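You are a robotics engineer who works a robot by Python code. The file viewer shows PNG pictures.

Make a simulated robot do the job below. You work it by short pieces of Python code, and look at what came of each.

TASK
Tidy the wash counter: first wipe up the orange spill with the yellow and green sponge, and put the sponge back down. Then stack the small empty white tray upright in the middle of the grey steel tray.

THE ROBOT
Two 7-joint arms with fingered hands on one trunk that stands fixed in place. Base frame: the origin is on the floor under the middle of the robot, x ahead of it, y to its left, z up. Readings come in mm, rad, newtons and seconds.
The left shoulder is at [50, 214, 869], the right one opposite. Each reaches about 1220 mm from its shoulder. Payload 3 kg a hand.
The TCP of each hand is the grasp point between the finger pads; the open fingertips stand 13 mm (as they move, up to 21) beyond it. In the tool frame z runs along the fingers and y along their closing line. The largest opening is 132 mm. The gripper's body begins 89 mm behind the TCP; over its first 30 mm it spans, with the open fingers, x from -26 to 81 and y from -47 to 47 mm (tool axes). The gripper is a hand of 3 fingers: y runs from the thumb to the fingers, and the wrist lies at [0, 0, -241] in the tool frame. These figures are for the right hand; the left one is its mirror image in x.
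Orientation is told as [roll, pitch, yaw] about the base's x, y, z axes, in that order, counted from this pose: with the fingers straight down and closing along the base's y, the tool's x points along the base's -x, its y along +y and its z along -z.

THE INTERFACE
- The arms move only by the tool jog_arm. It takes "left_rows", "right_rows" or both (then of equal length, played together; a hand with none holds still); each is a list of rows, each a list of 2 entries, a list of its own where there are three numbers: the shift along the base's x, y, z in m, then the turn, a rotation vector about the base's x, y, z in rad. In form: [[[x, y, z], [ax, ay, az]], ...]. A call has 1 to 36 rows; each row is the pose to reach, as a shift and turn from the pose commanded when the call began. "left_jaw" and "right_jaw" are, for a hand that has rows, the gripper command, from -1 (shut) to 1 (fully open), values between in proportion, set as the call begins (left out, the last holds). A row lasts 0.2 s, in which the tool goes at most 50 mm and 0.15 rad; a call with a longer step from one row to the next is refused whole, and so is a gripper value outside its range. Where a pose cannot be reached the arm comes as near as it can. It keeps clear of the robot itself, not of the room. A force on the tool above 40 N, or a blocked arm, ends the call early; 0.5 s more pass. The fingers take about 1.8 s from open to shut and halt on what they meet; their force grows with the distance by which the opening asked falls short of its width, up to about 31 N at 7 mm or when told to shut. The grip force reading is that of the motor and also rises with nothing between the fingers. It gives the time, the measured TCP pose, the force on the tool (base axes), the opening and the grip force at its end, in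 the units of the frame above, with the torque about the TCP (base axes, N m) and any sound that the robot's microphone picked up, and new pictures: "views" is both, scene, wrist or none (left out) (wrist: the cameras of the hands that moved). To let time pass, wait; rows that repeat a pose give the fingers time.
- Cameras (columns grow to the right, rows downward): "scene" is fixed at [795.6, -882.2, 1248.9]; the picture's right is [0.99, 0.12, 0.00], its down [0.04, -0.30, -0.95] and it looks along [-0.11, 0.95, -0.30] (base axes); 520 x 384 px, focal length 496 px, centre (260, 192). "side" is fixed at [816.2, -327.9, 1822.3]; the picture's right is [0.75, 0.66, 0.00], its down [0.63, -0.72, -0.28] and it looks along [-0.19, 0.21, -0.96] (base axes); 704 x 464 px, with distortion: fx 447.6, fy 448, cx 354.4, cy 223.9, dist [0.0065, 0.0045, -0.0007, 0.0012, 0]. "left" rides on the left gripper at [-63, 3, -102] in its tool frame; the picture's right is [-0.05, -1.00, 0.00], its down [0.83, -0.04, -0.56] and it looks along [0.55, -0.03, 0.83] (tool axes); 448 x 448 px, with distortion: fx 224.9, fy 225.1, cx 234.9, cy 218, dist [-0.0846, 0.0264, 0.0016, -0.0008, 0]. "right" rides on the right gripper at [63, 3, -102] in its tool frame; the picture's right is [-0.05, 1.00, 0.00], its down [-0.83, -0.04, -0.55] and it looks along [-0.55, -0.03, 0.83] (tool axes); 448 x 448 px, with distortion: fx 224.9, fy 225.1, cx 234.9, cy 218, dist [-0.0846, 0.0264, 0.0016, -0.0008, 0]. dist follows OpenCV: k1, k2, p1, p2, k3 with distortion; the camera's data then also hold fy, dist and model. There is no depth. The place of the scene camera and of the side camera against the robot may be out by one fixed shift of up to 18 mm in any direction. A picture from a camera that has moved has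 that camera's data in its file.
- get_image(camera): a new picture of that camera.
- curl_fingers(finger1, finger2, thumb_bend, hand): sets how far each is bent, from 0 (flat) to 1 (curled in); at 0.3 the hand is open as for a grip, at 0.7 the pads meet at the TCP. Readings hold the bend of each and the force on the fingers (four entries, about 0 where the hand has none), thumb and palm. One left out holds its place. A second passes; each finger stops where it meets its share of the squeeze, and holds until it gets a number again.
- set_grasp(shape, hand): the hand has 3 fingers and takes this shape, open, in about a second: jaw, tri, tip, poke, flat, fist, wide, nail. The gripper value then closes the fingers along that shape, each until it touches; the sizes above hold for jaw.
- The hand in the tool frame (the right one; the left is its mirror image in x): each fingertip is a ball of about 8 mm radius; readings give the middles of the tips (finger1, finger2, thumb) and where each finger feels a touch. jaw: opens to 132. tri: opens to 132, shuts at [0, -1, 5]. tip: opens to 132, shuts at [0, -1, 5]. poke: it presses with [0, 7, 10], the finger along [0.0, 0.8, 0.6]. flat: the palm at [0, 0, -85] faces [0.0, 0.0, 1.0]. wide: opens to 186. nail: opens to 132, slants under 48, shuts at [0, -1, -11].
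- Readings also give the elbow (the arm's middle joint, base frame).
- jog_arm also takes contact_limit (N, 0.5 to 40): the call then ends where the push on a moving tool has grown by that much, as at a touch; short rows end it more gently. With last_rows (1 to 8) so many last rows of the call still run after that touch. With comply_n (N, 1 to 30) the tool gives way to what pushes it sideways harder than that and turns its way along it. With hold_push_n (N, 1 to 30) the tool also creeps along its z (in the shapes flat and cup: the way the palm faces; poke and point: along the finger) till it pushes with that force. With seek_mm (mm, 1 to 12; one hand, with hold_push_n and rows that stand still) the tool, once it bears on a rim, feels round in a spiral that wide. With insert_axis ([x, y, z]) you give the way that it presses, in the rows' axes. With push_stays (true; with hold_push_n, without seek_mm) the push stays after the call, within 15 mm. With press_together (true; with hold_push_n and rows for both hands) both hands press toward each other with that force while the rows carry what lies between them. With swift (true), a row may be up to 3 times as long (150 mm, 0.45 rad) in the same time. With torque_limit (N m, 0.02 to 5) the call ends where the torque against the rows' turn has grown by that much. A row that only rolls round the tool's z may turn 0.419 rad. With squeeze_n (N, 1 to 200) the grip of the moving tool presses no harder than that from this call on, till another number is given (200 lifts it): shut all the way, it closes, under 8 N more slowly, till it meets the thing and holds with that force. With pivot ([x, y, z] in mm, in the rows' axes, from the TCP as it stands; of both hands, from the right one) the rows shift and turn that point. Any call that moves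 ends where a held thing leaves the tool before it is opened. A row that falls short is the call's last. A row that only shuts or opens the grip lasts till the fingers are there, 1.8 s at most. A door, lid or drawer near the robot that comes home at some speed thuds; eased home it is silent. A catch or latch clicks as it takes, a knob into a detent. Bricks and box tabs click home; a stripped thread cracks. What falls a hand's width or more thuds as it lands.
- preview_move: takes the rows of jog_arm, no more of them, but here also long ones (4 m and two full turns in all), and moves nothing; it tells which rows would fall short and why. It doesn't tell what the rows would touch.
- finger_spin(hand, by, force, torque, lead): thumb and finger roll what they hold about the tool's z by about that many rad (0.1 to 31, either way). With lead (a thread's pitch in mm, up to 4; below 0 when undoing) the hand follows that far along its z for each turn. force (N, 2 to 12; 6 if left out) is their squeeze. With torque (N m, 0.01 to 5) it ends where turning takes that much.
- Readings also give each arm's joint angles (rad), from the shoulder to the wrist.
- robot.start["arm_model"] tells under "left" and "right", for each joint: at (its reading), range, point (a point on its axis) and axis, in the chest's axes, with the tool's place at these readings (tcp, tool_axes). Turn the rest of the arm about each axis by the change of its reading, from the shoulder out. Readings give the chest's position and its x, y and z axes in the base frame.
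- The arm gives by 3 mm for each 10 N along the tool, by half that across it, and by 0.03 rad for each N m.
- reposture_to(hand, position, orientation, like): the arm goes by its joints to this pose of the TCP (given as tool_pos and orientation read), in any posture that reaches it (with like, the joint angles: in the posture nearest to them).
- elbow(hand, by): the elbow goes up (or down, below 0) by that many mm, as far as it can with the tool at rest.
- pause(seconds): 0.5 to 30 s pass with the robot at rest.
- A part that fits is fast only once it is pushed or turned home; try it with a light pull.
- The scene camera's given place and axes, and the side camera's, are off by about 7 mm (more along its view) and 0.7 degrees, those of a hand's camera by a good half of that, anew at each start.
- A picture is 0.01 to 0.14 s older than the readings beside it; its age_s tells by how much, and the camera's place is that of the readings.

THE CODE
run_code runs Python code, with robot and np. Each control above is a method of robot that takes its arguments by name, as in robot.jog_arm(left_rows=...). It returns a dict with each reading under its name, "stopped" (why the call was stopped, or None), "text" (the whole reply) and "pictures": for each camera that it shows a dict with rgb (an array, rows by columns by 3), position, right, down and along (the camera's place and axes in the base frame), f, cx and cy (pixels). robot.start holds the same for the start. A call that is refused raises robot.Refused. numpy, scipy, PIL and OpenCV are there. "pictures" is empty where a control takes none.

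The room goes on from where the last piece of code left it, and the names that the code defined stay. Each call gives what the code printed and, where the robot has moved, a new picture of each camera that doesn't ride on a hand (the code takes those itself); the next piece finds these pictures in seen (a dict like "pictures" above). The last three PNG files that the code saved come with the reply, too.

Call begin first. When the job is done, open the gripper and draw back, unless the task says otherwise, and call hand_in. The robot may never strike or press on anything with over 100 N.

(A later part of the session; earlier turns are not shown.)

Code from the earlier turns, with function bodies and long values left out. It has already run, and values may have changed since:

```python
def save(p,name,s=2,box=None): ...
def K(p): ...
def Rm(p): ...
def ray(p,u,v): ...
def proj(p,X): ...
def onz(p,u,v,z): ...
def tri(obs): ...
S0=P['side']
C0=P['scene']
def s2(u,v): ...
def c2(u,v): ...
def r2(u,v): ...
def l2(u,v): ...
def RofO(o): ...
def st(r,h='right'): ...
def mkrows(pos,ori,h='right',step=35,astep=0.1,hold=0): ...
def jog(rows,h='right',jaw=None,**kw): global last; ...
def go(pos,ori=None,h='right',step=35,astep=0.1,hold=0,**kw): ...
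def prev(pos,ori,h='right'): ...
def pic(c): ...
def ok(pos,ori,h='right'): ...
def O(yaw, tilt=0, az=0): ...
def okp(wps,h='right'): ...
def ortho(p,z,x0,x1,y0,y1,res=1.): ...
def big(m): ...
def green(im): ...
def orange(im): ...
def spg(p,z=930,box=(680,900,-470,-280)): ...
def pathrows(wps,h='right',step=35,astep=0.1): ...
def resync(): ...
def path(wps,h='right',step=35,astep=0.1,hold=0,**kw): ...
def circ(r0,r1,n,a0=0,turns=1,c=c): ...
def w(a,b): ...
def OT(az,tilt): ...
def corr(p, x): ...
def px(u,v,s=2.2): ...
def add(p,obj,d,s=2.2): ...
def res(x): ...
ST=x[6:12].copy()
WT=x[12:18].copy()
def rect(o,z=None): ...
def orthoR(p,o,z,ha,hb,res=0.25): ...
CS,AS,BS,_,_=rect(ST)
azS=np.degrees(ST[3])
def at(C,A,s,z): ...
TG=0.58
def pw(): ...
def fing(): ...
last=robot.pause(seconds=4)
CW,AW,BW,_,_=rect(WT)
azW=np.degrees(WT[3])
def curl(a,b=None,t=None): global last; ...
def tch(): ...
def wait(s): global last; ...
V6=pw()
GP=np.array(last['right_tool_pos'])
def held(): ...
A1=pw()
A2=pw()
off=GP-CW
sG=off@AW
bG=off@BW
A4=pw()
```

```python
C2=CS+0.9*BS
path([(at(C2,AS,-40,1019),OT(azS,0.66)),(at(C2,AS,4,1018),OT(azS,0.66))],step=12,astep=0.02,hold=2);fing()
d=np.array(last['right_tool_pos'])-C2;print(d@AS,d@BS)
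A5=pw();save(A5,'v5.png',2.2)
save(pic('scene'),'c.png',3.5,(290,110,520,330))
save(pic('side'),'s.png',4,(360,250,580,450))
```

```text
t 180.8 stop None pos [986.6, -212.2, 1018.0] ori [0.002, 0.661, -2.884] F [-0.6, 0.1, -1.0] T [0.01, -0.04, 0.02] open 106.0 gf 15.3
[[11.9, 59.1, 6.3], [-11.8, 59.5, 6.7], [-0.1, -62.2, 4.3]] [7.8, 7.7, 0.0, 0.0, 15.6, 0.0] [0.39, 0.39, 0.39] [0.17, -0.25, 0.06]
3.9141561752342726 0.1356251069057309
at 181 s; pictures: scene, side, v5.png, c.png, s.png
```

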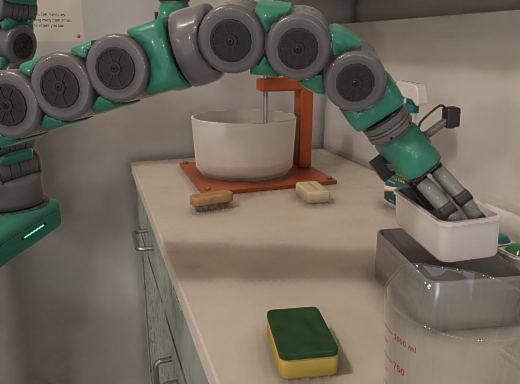

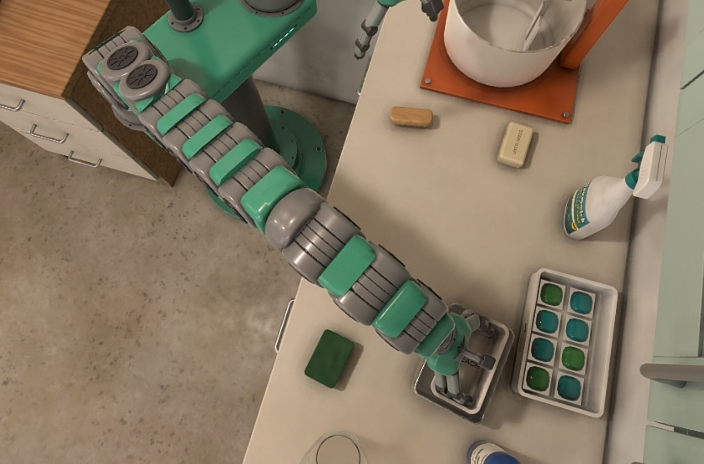

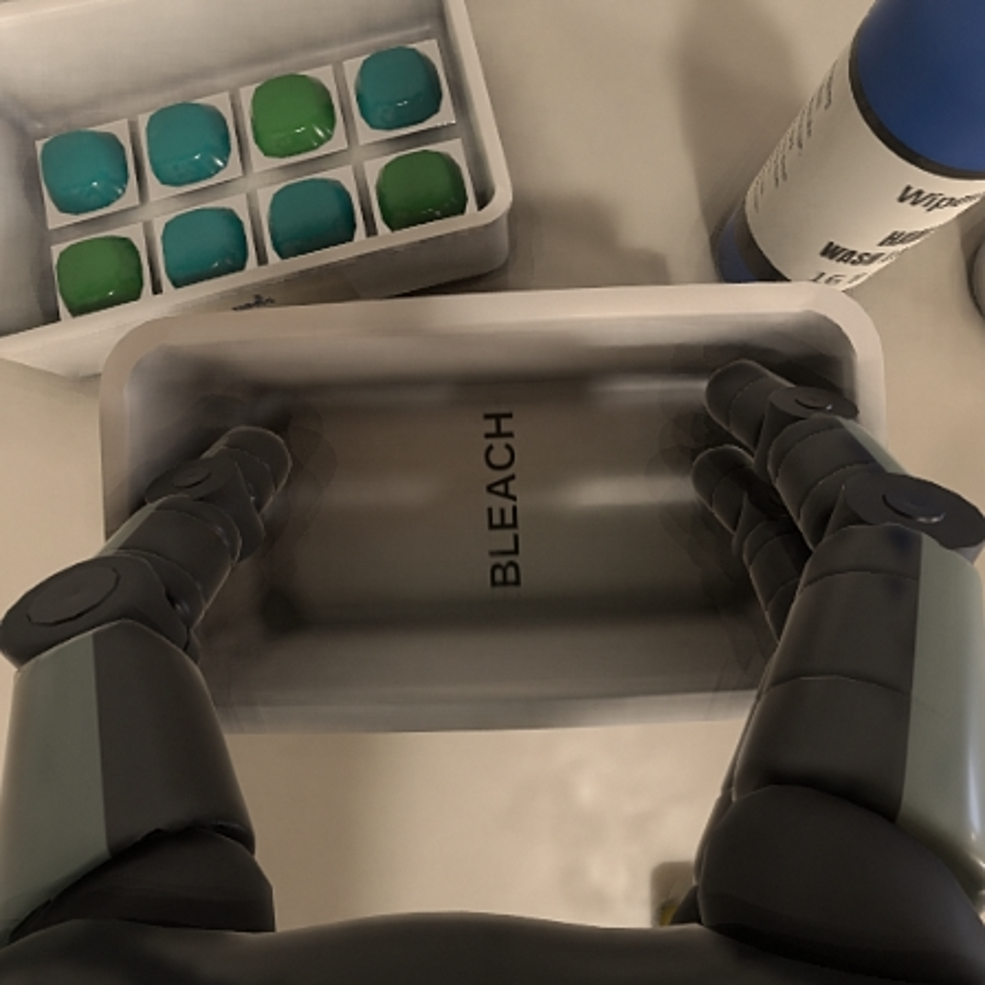

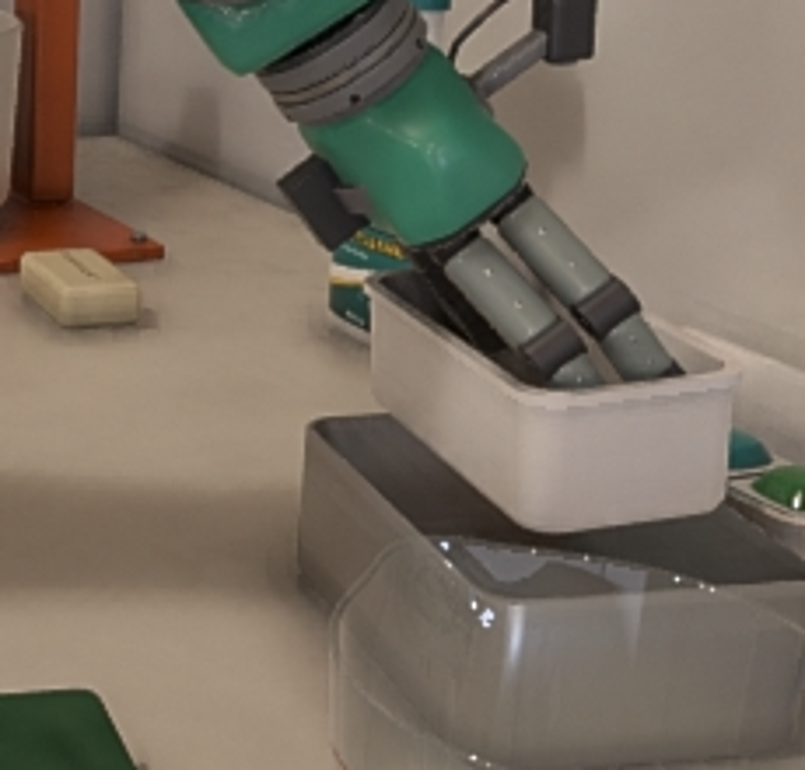

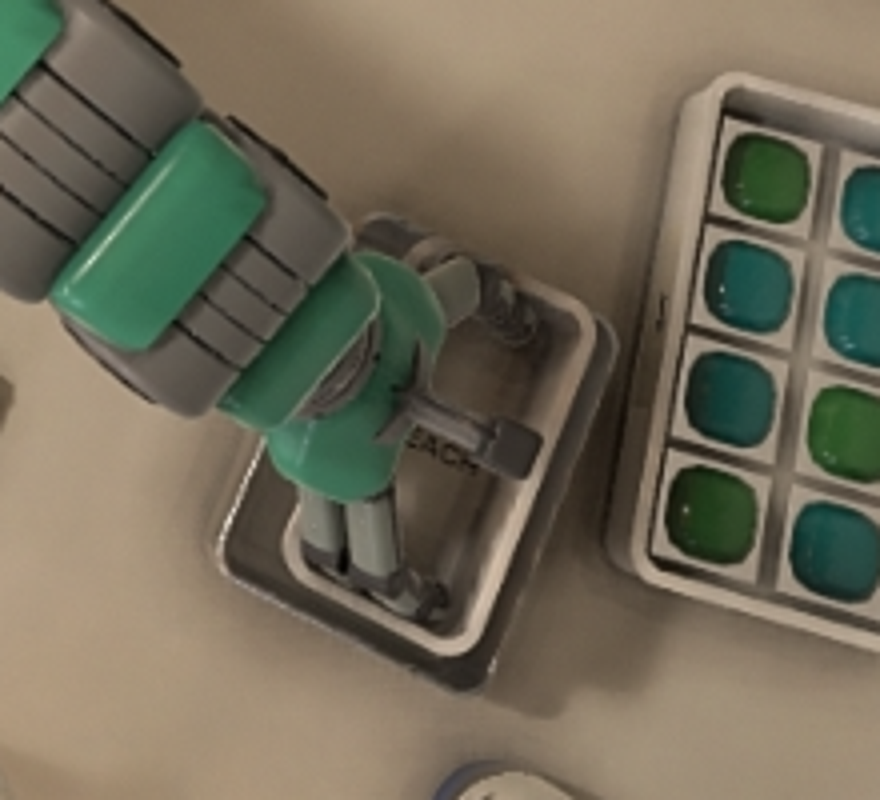

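```python
r=path([(at(C2,AS,6,985),OT(azS,0.64)),(at(C2,AS,8,958),OT(azS,0.6)),(at(C2,AS,10,944),OT(azS,TG))],step=5,astep=0.02,hold=2,contact_limit=3);fing()
d=np.array(last['right_tool_pos'])-C2;print(d@AS,d@BS)
A6=pw();save(A6,'v5.png',2.2)
save(pic('scene'),'c.png',3.5,(290,110,520,330))
save(pic('side'),'s.png',4,(360,250,580,450))
```

```text
t 184.7 stop None pos [991.3, -208.8, 942.8] ori [-0.007, 0.581, -2.887] F [-0.3, -0.6, -0.9] T [0.01, -0.02, 0.02] open 106.0 gf 15.2
[[11.9, 59.1, 6.3], [-11.8, 59.5, 6.7], [-0.1, -62.2, 4.3]] [7.7, 7.8, 0.0, 0.0, 15.6, 0.0] [0.39, 0.39, 0.39] [-0.12, 0.13, -0.5]
9.321192406581671 2.236567560400285
at 185 s; pictures: scene, side, v5.png, c.png, s.png
```

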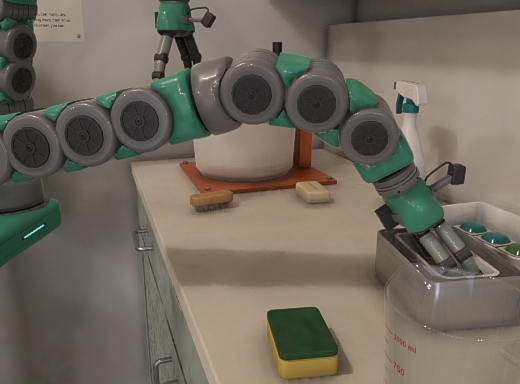

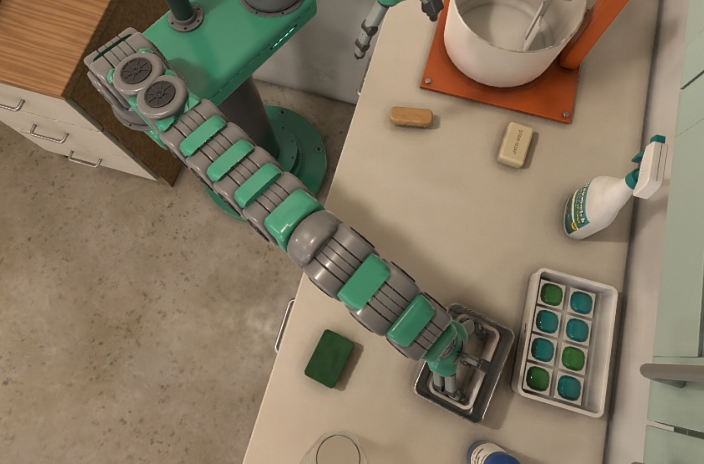

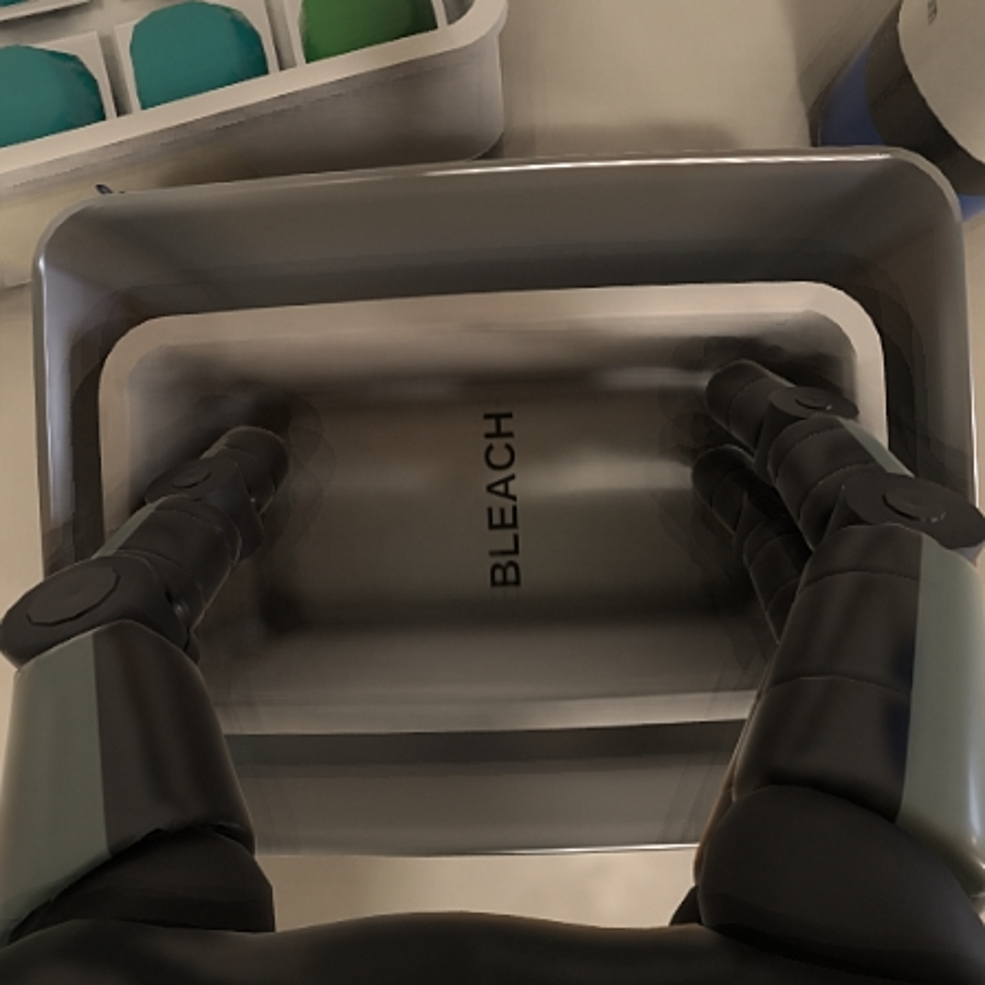

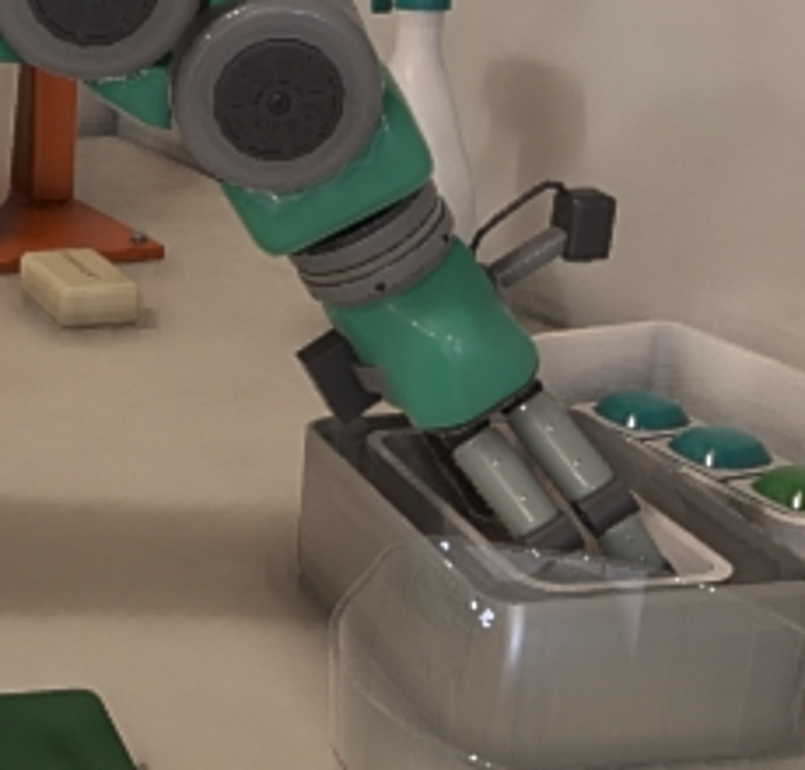

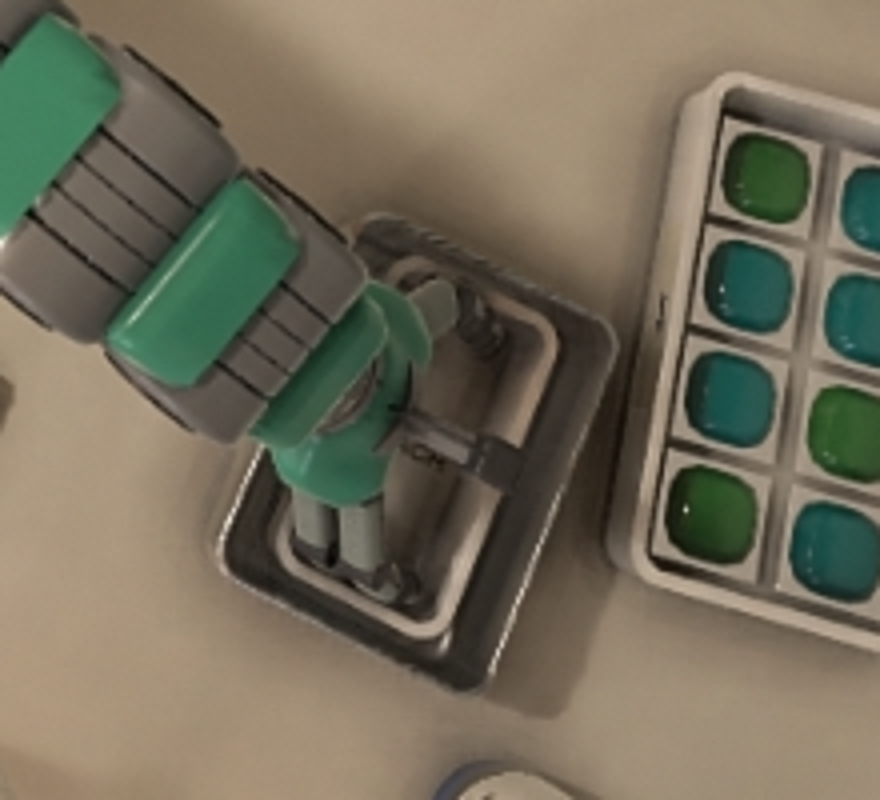

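```python
save(orthoR(A6,ST,ST[2]-2,75,110,0.22),'a.png',1)
C3=C2-1.8*BS
r=path([(at(C3,AS,10.5,940),OT(azS,TG)),(at(C3,AS,10.5,928),OT(azS,TG))],step=1.5,astep=0.02,contact_limit=2.5);fing()
wait(1);st(last)
d=np.array(last['right_tool_pos'])-C2;print(d@AS,d@BS)
A7=pw();save(A7,'v5.png',2.2)
save(pic('scene'),'c.png',3.5,(290,110,520,330))
```

```text
t 187.0 stop stopped in row 9 (right hand): the force on the tool changed by as much as was asked; the commanded pose now lies on the row's line, as far along as the tool got pos [993.3, -210.9, 935.6] ori [-0.007, 0.581, -2.887] F [0.6, -0.5, 0.2] T [0.06, 0.06, -0.02] open 104.6 gf 12.0
[[12.2, 60.1, 5.4], [-11.5, 60.3, 4.7], [0.2, -59.6, 5.2]] [5.5, 6.5, 0.0, 0.0, 12.0, 0.0] [0.39, 0.38, 0.39] None
wait t 188.0 open 106.1 [[11.4, 58.0, 6.8], [-11.9, 57.6, 7.0], [0.1, -62.8, 4.1]] [5.9, 7.4, 0.0, 0.1, 13.6, 0.0] [0.4, 0.39, 0.39] [0.05, -0.18, 0.39]
     right_touch: [[12.1, 71.4, -14.6], [-12.5, 70.8, -14.8], [-0.9, -73.8, -19.5]]
t 188.0 stop None pos [993.7, -211.2, 935.7] ori [0.0, 0.583, -2.885] F [0.0, -0.8, 1.2] T [-0.16, -0.04, -0.01] open 106.1 gf 13.3
11.036267424047985 -0.6923431047554904
at 188 s; pictures: scene, side, a.png, v5.png, c.png
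```

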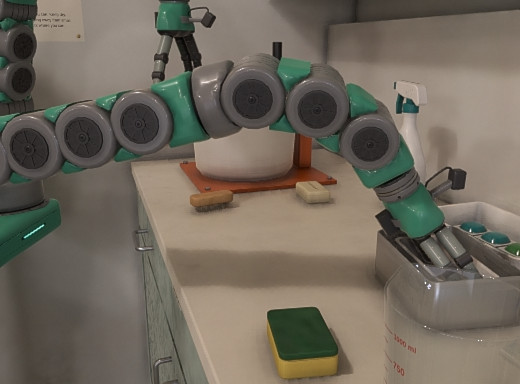

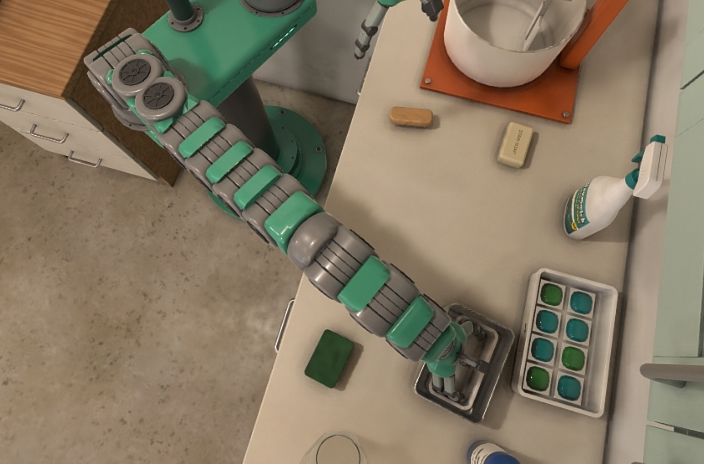

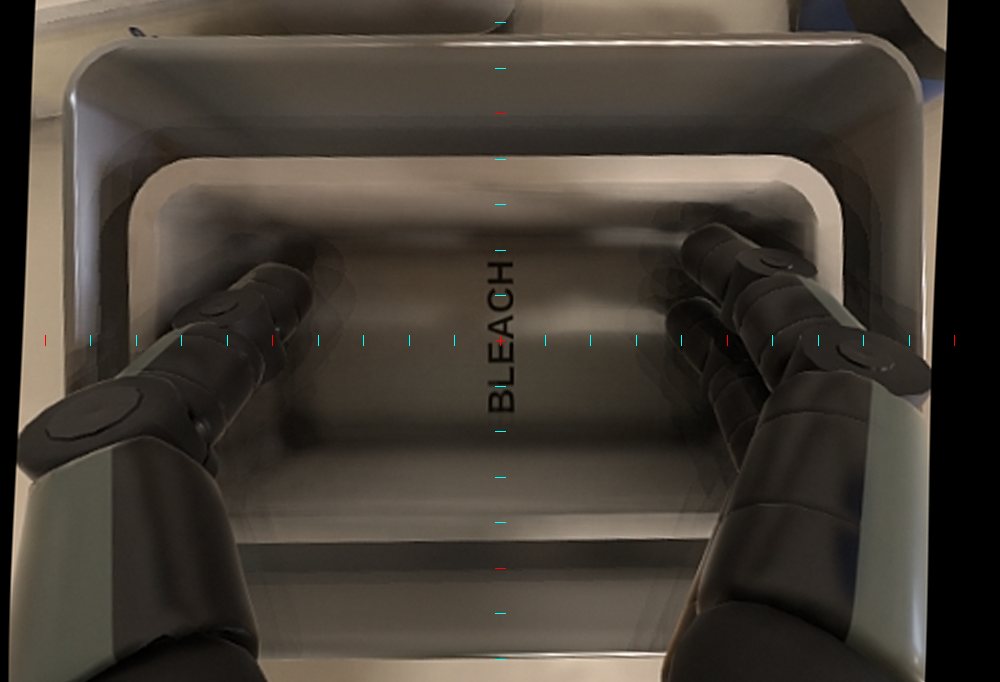

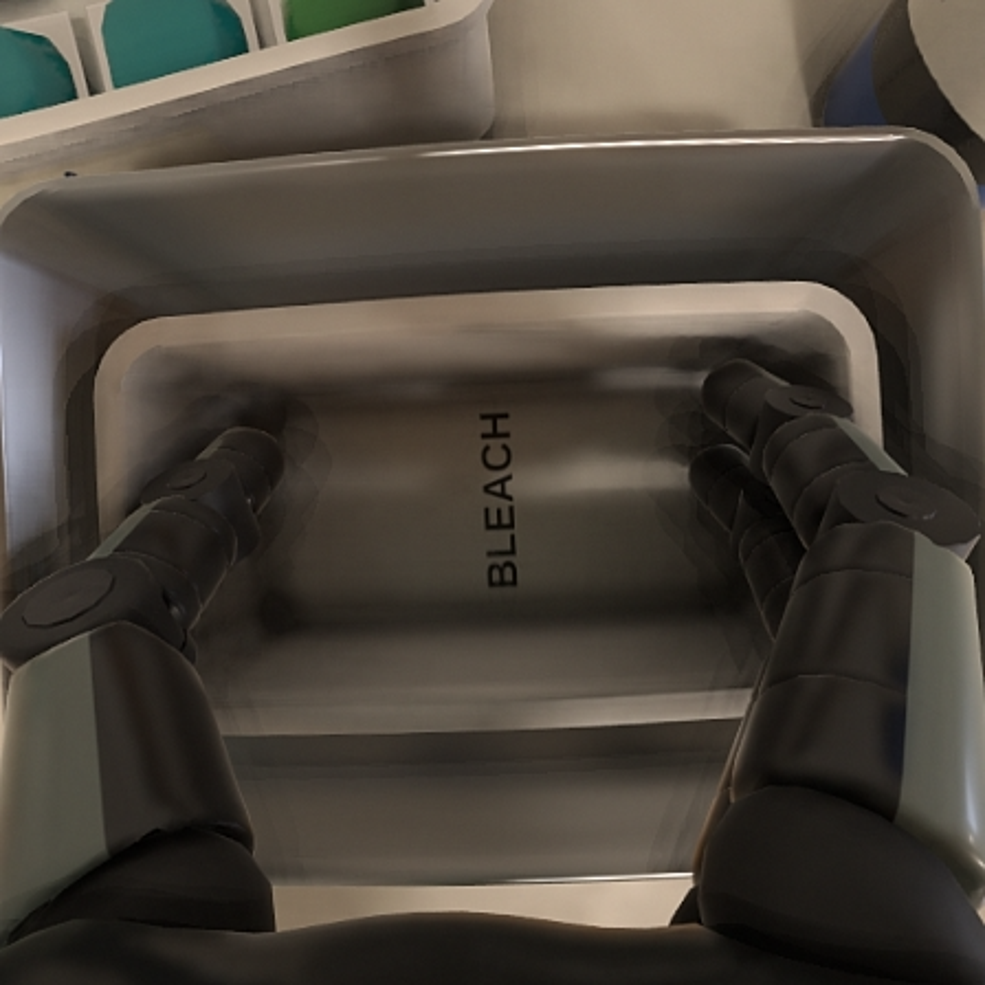

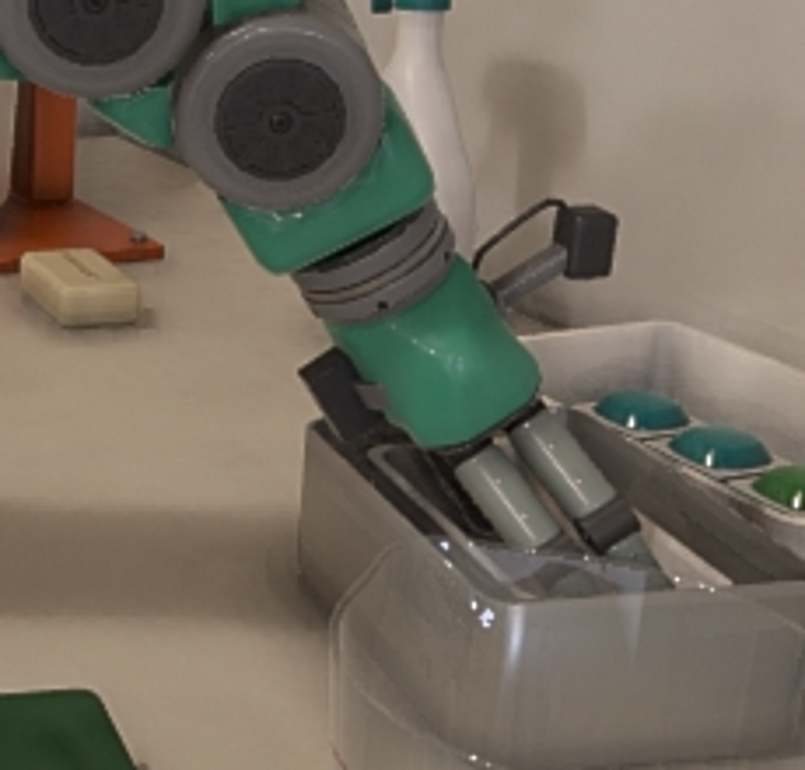

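```python
curl(0.42);curl(0.46);wait(1.5)
resync()
r=path([(at(C2,AS,6,955),OT(azS,0.6)),(at(C2,AS,2,985),OT(azS,0.64))],step=5,astep=0.02,contact_limit=3);fing()
if not r['stopped']:
    path([(at(C2,AS,0,1025),OT(azS,0.66))],step=12,astep=0.02,hold=2)
A8=pw();save(A8,'v5.png',2.2)
save(np.vstack([orthoR(A8,ST,ST[2],75,110,0.25),orthoR(A8,ST,955.5,75,110,0.25)]),'a.png',1)
```

```text
curl 0.42 t 188.8 open 95.0 fingers [[11.9, 55.9, 4.6], [-12.3, 56.6, 6.5], [-0.7, -53.3, 3.1]] [0.1, 0.0, 0.0, 0.0, 0.0, 0.0] [0.41, 0.4, 0.42] [-0.07, 0.18, 0.57]
curl 0.46 t 189.7 open 82.2 fingers [[12.6, 47.4, 4.6], [-12.4, 47.5, 5.9], [0.3, -47.5, 4.1]] [0.0, 0.1, 0.1, 0.0, 0.0, 0.0] [0.46, 0.46, 0.45] [-0.22, 0.05, 0.48]
wait t 191.2 open 82.2 [[12.6, 47.4, 4.6], [-12.4, 47.5, 5.9], [0.3, -47.5, 4.1]] [0.1, 0.1, 0.1, 0.1, 0.0, 0.1] [0.46, 0.46, 0.45] [-0.06, 0.1, 0.05]
t 194.0 stop None pos [985.3, -213.4, 983.8] ori [0.003, 0.637, -2.884] F [-0.3, 0.9, -0.1] T [0.01, -0.03, -0.02] open 82.2 gf 0.1
[[12.6, 47.4, 4.6], [-12.4, 47.5, 5.9], [0.3, -47.5, 4.1]] [0.1, 0.0, 0.0, 0.0, 0.0, 0.1] [0.46, 0.46, 0.45] None
t 195.3 stop None pos [984.7, -213.4, 1023.6] ori [0.007, 0.651, -2.881] F [0.0, -0.1, 0.0] T [0.0, 0.02, 0.0] open 82.2 gf 0.1
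at 195 s; pictures: scene, side, v5.png, a.png
```

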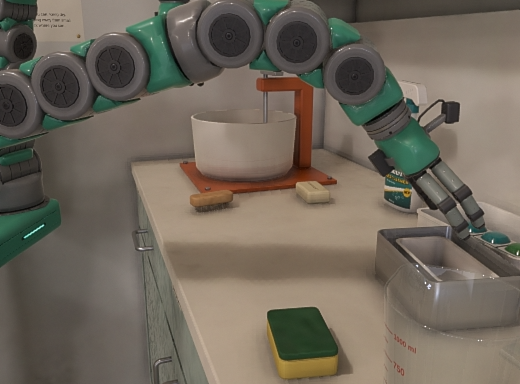

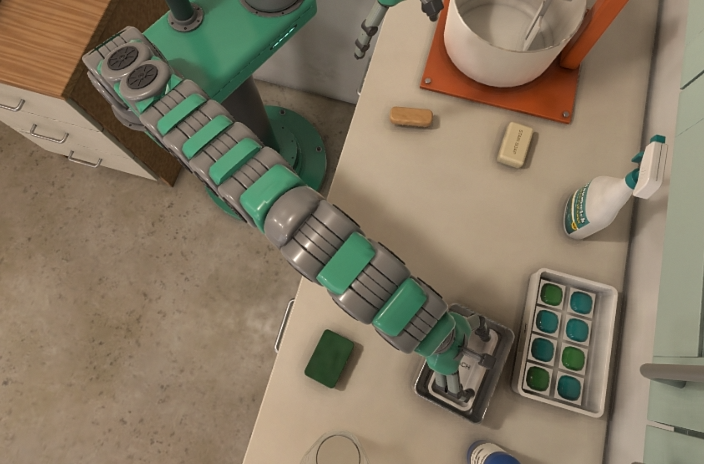

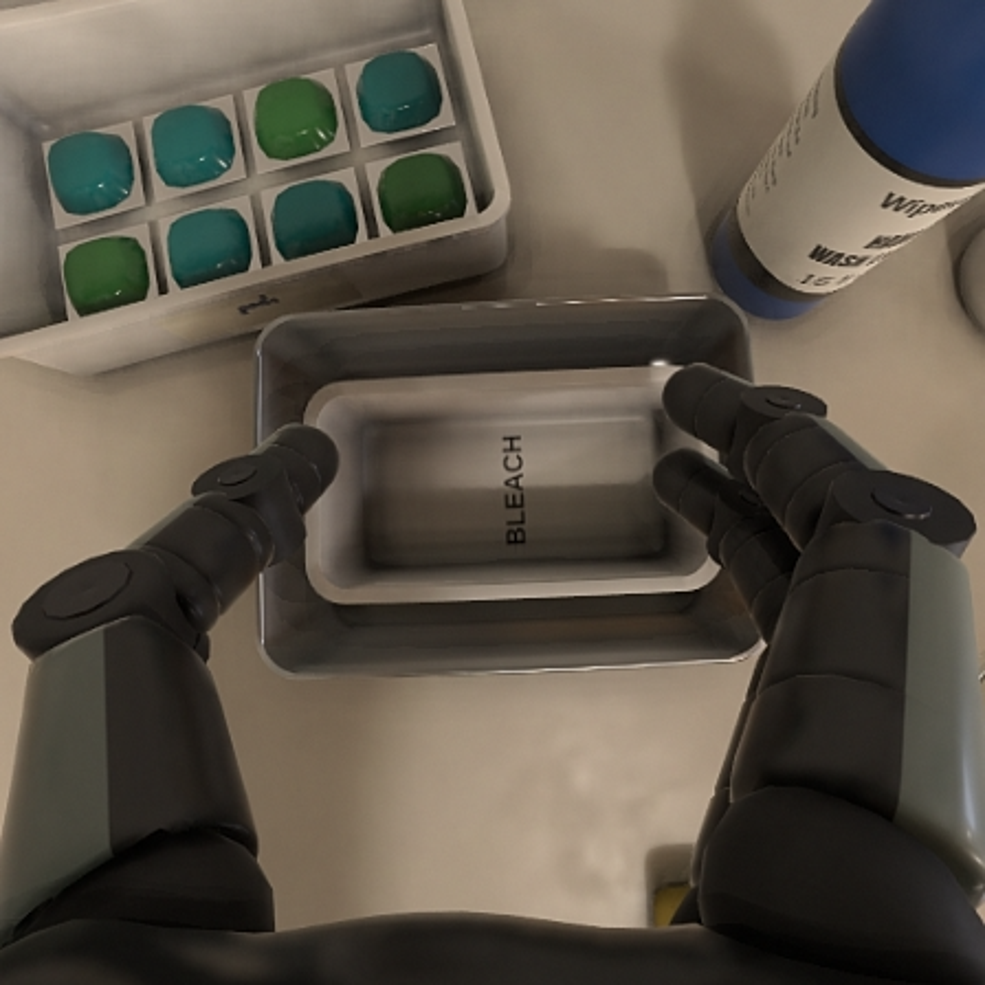

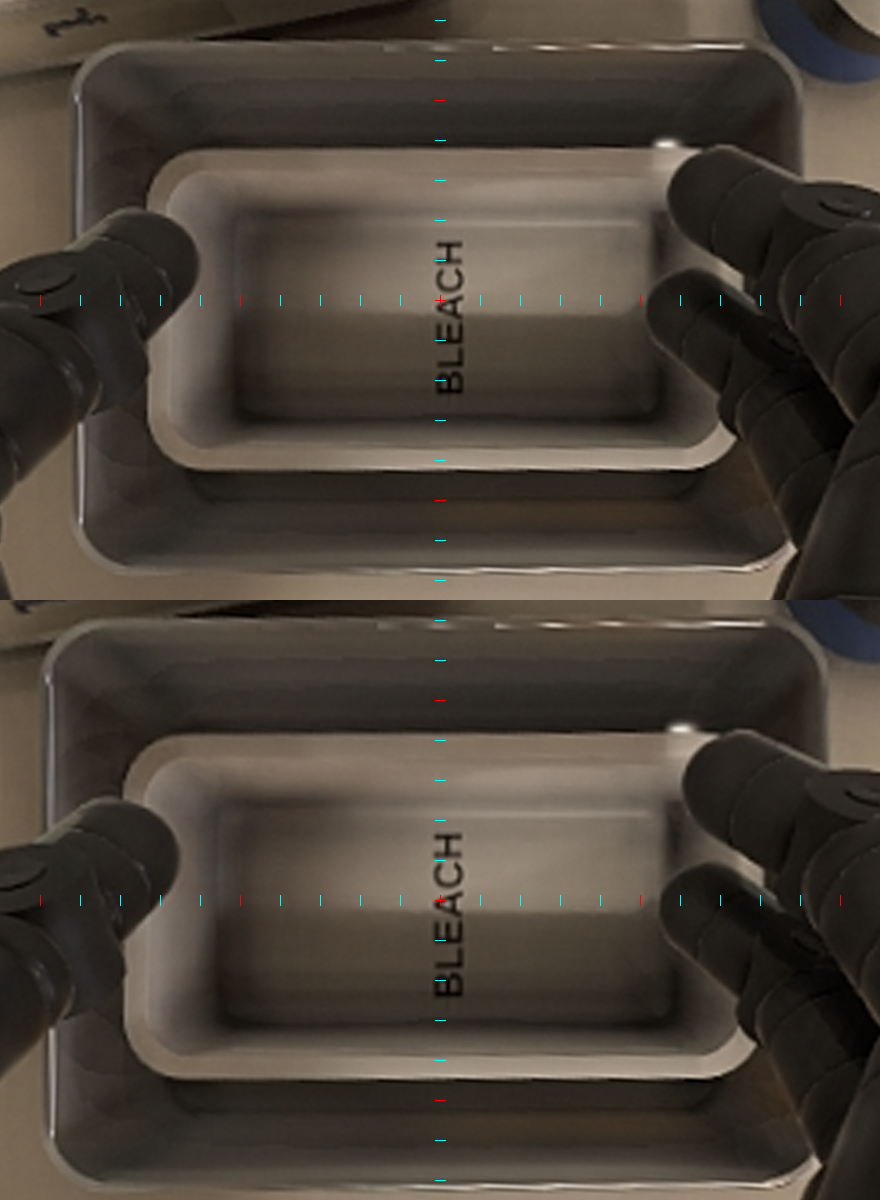

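```python
path([([900,-225,1055],OT(azS,0.62))],step=20)
path([([760,-260,1070],OT(azS,0.55))],step=25,hold=2,jaw=1)
A9=pw();save(A9,'v5.png',2.2)
path([([600,-280,1140],OT(azS,0.3)),([480,-290,1200],OT(azS,0.1))],step=30,hold=2)
last=robot.pause(seconds=2);st(last)
S1=pic('side');C1=pic('scene')
save(np.hstack([S0['rgb'][:,240:],S1['rgb'][:,240:]]),'s.png',1.7)
save(np.hstack([C0['rgb'],C1['rgb']]),'c.png',1.5)
```

```text
t 196.8 stop None pos [903.3, -222.5, 1055.5] ori [0.001, 0.621, -2.887] F [0.6, 0.2, 0.0] T [-0.01, 0.01, 0.01] open 82.0 gf 0.1
t 198.7 stop None pos [760.3, -258.1, 1068.8] ori [0.0, 0.548, -2.891] F [0.3, -0.1, -0.7] T [-0.02, 0.02, 0.0] open 132.0 gf 0.0
t 201.5 stop None pos [482.7, -290.2, 1200.7] ori [0.007, 0.099, -2.891] F [-0.8, 0.6, -0.5] T [0.0, 0.01, -0.02] open 132.0 gf 0.0
t 203.5 stop None pos [482.4, -290.2, 1200.2] ori [0.006, 0.095, -2.893] F [-0.3, 0.1, -0.6] T [-0.01, 0.02, 0.01] open 132.0 gf 0.0
at 204 s; pictures: scene, side, v5.png, s.png, c.png
```

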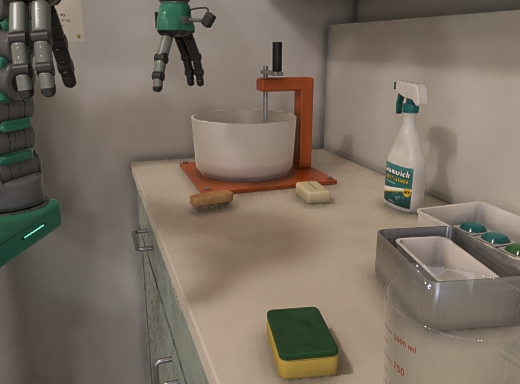

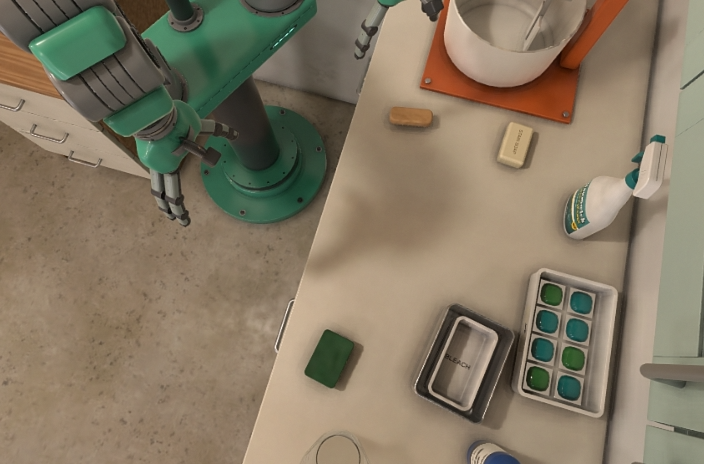

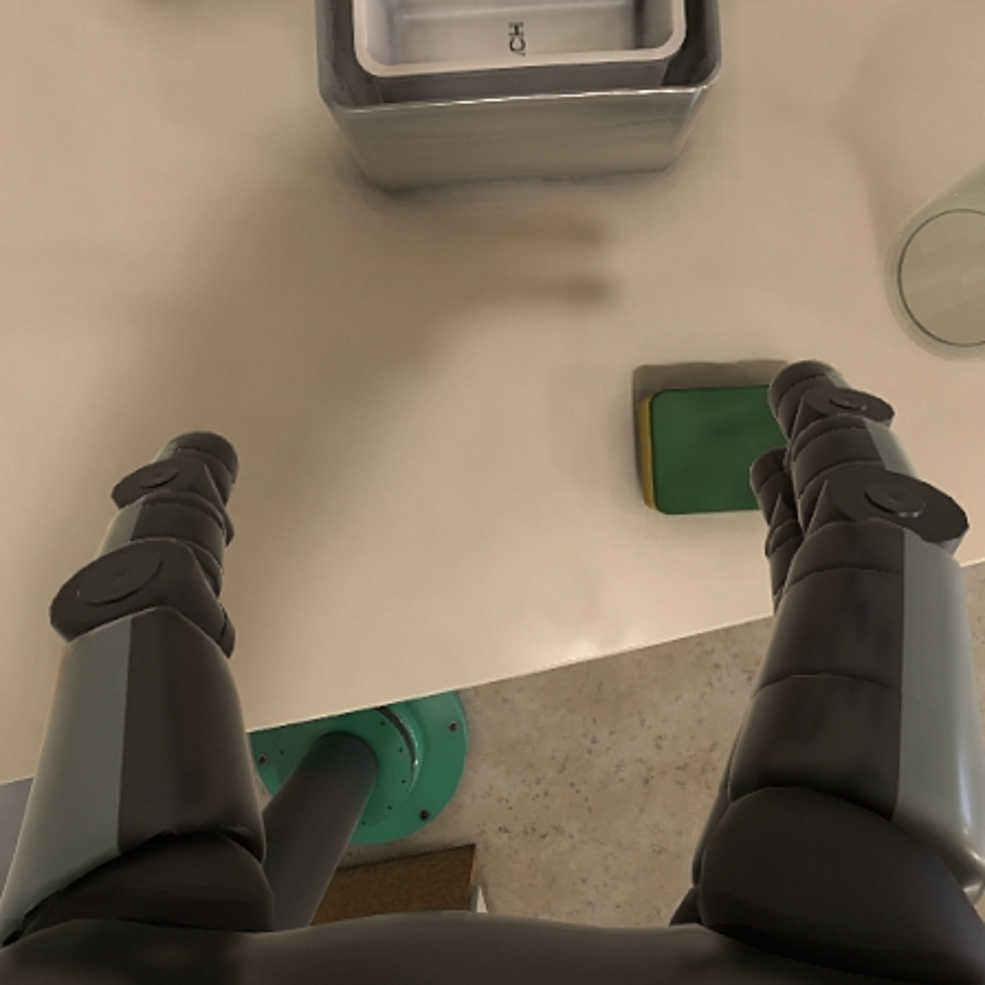

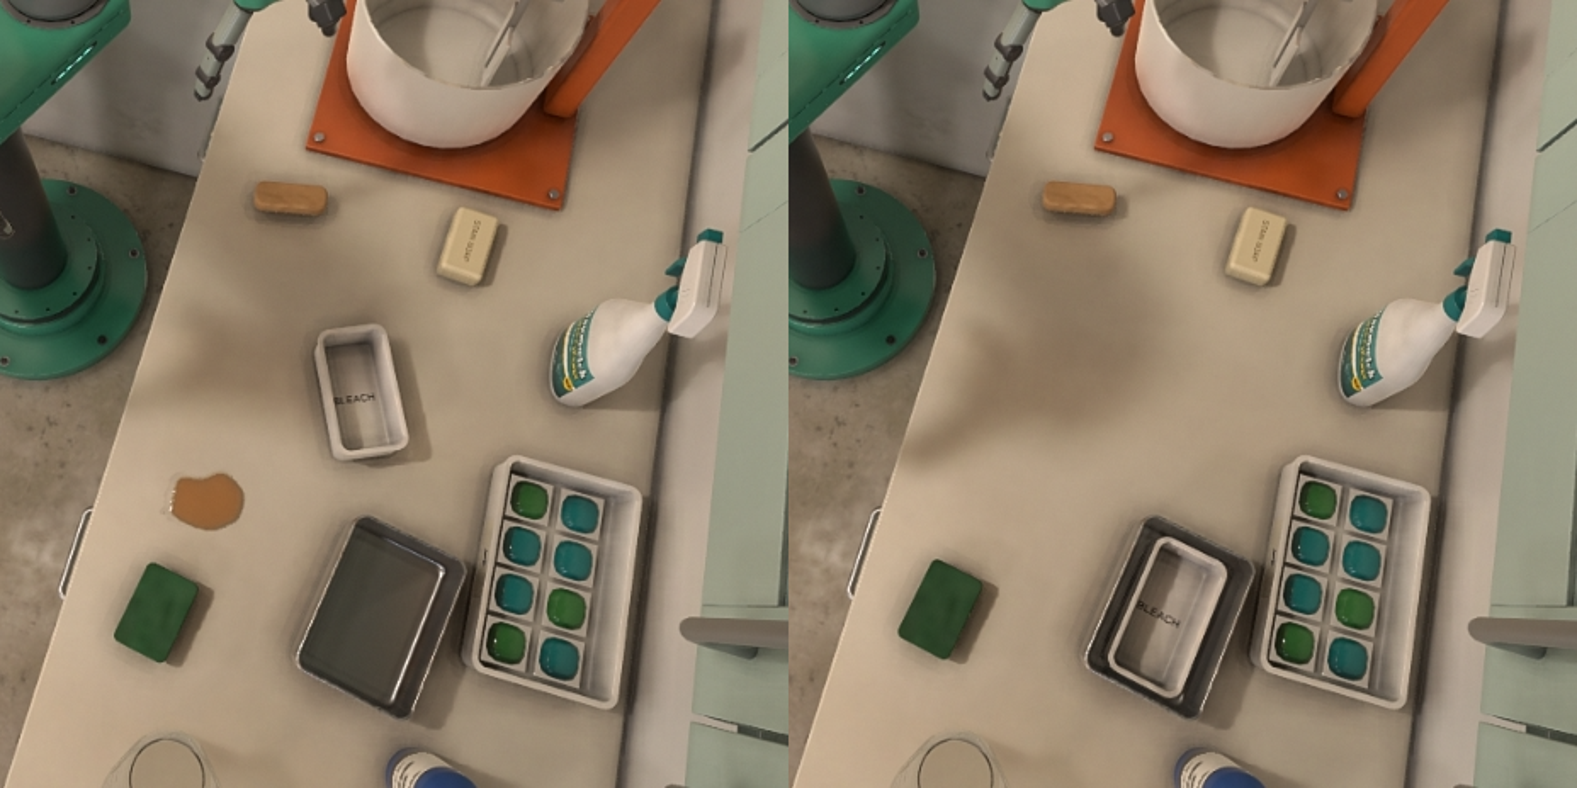

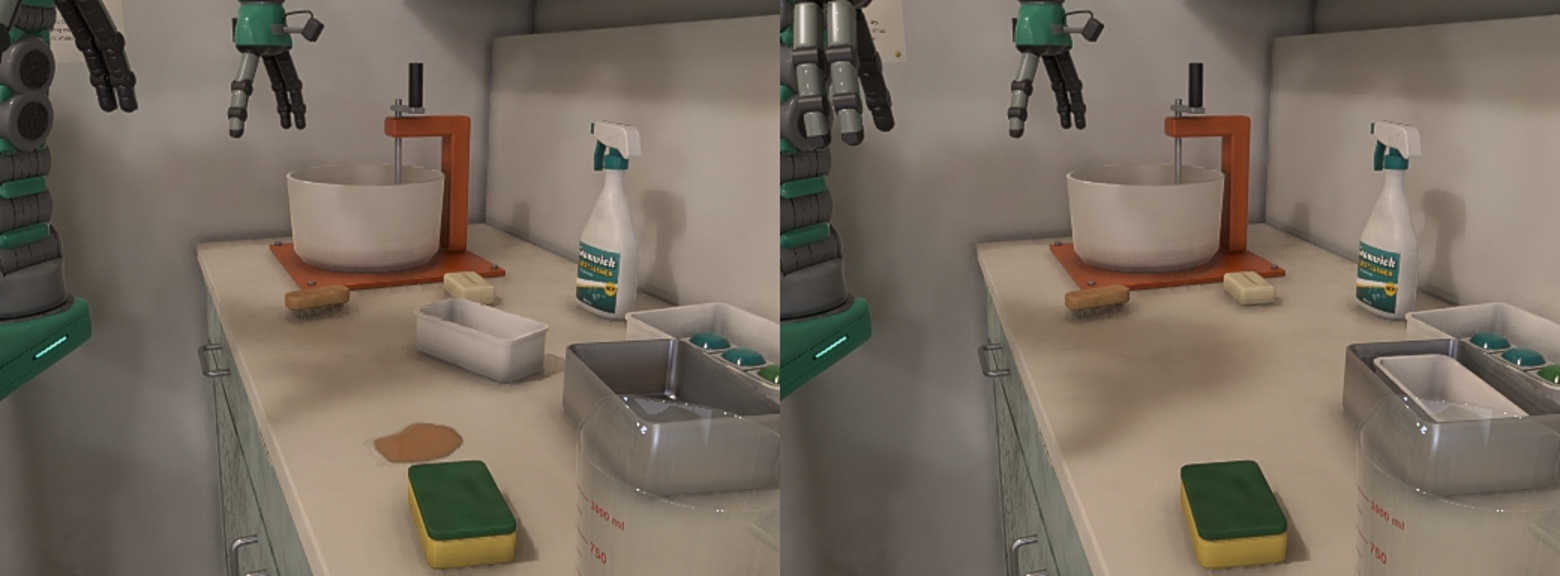

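Request:
hand_in()

```text
Handed in.
```

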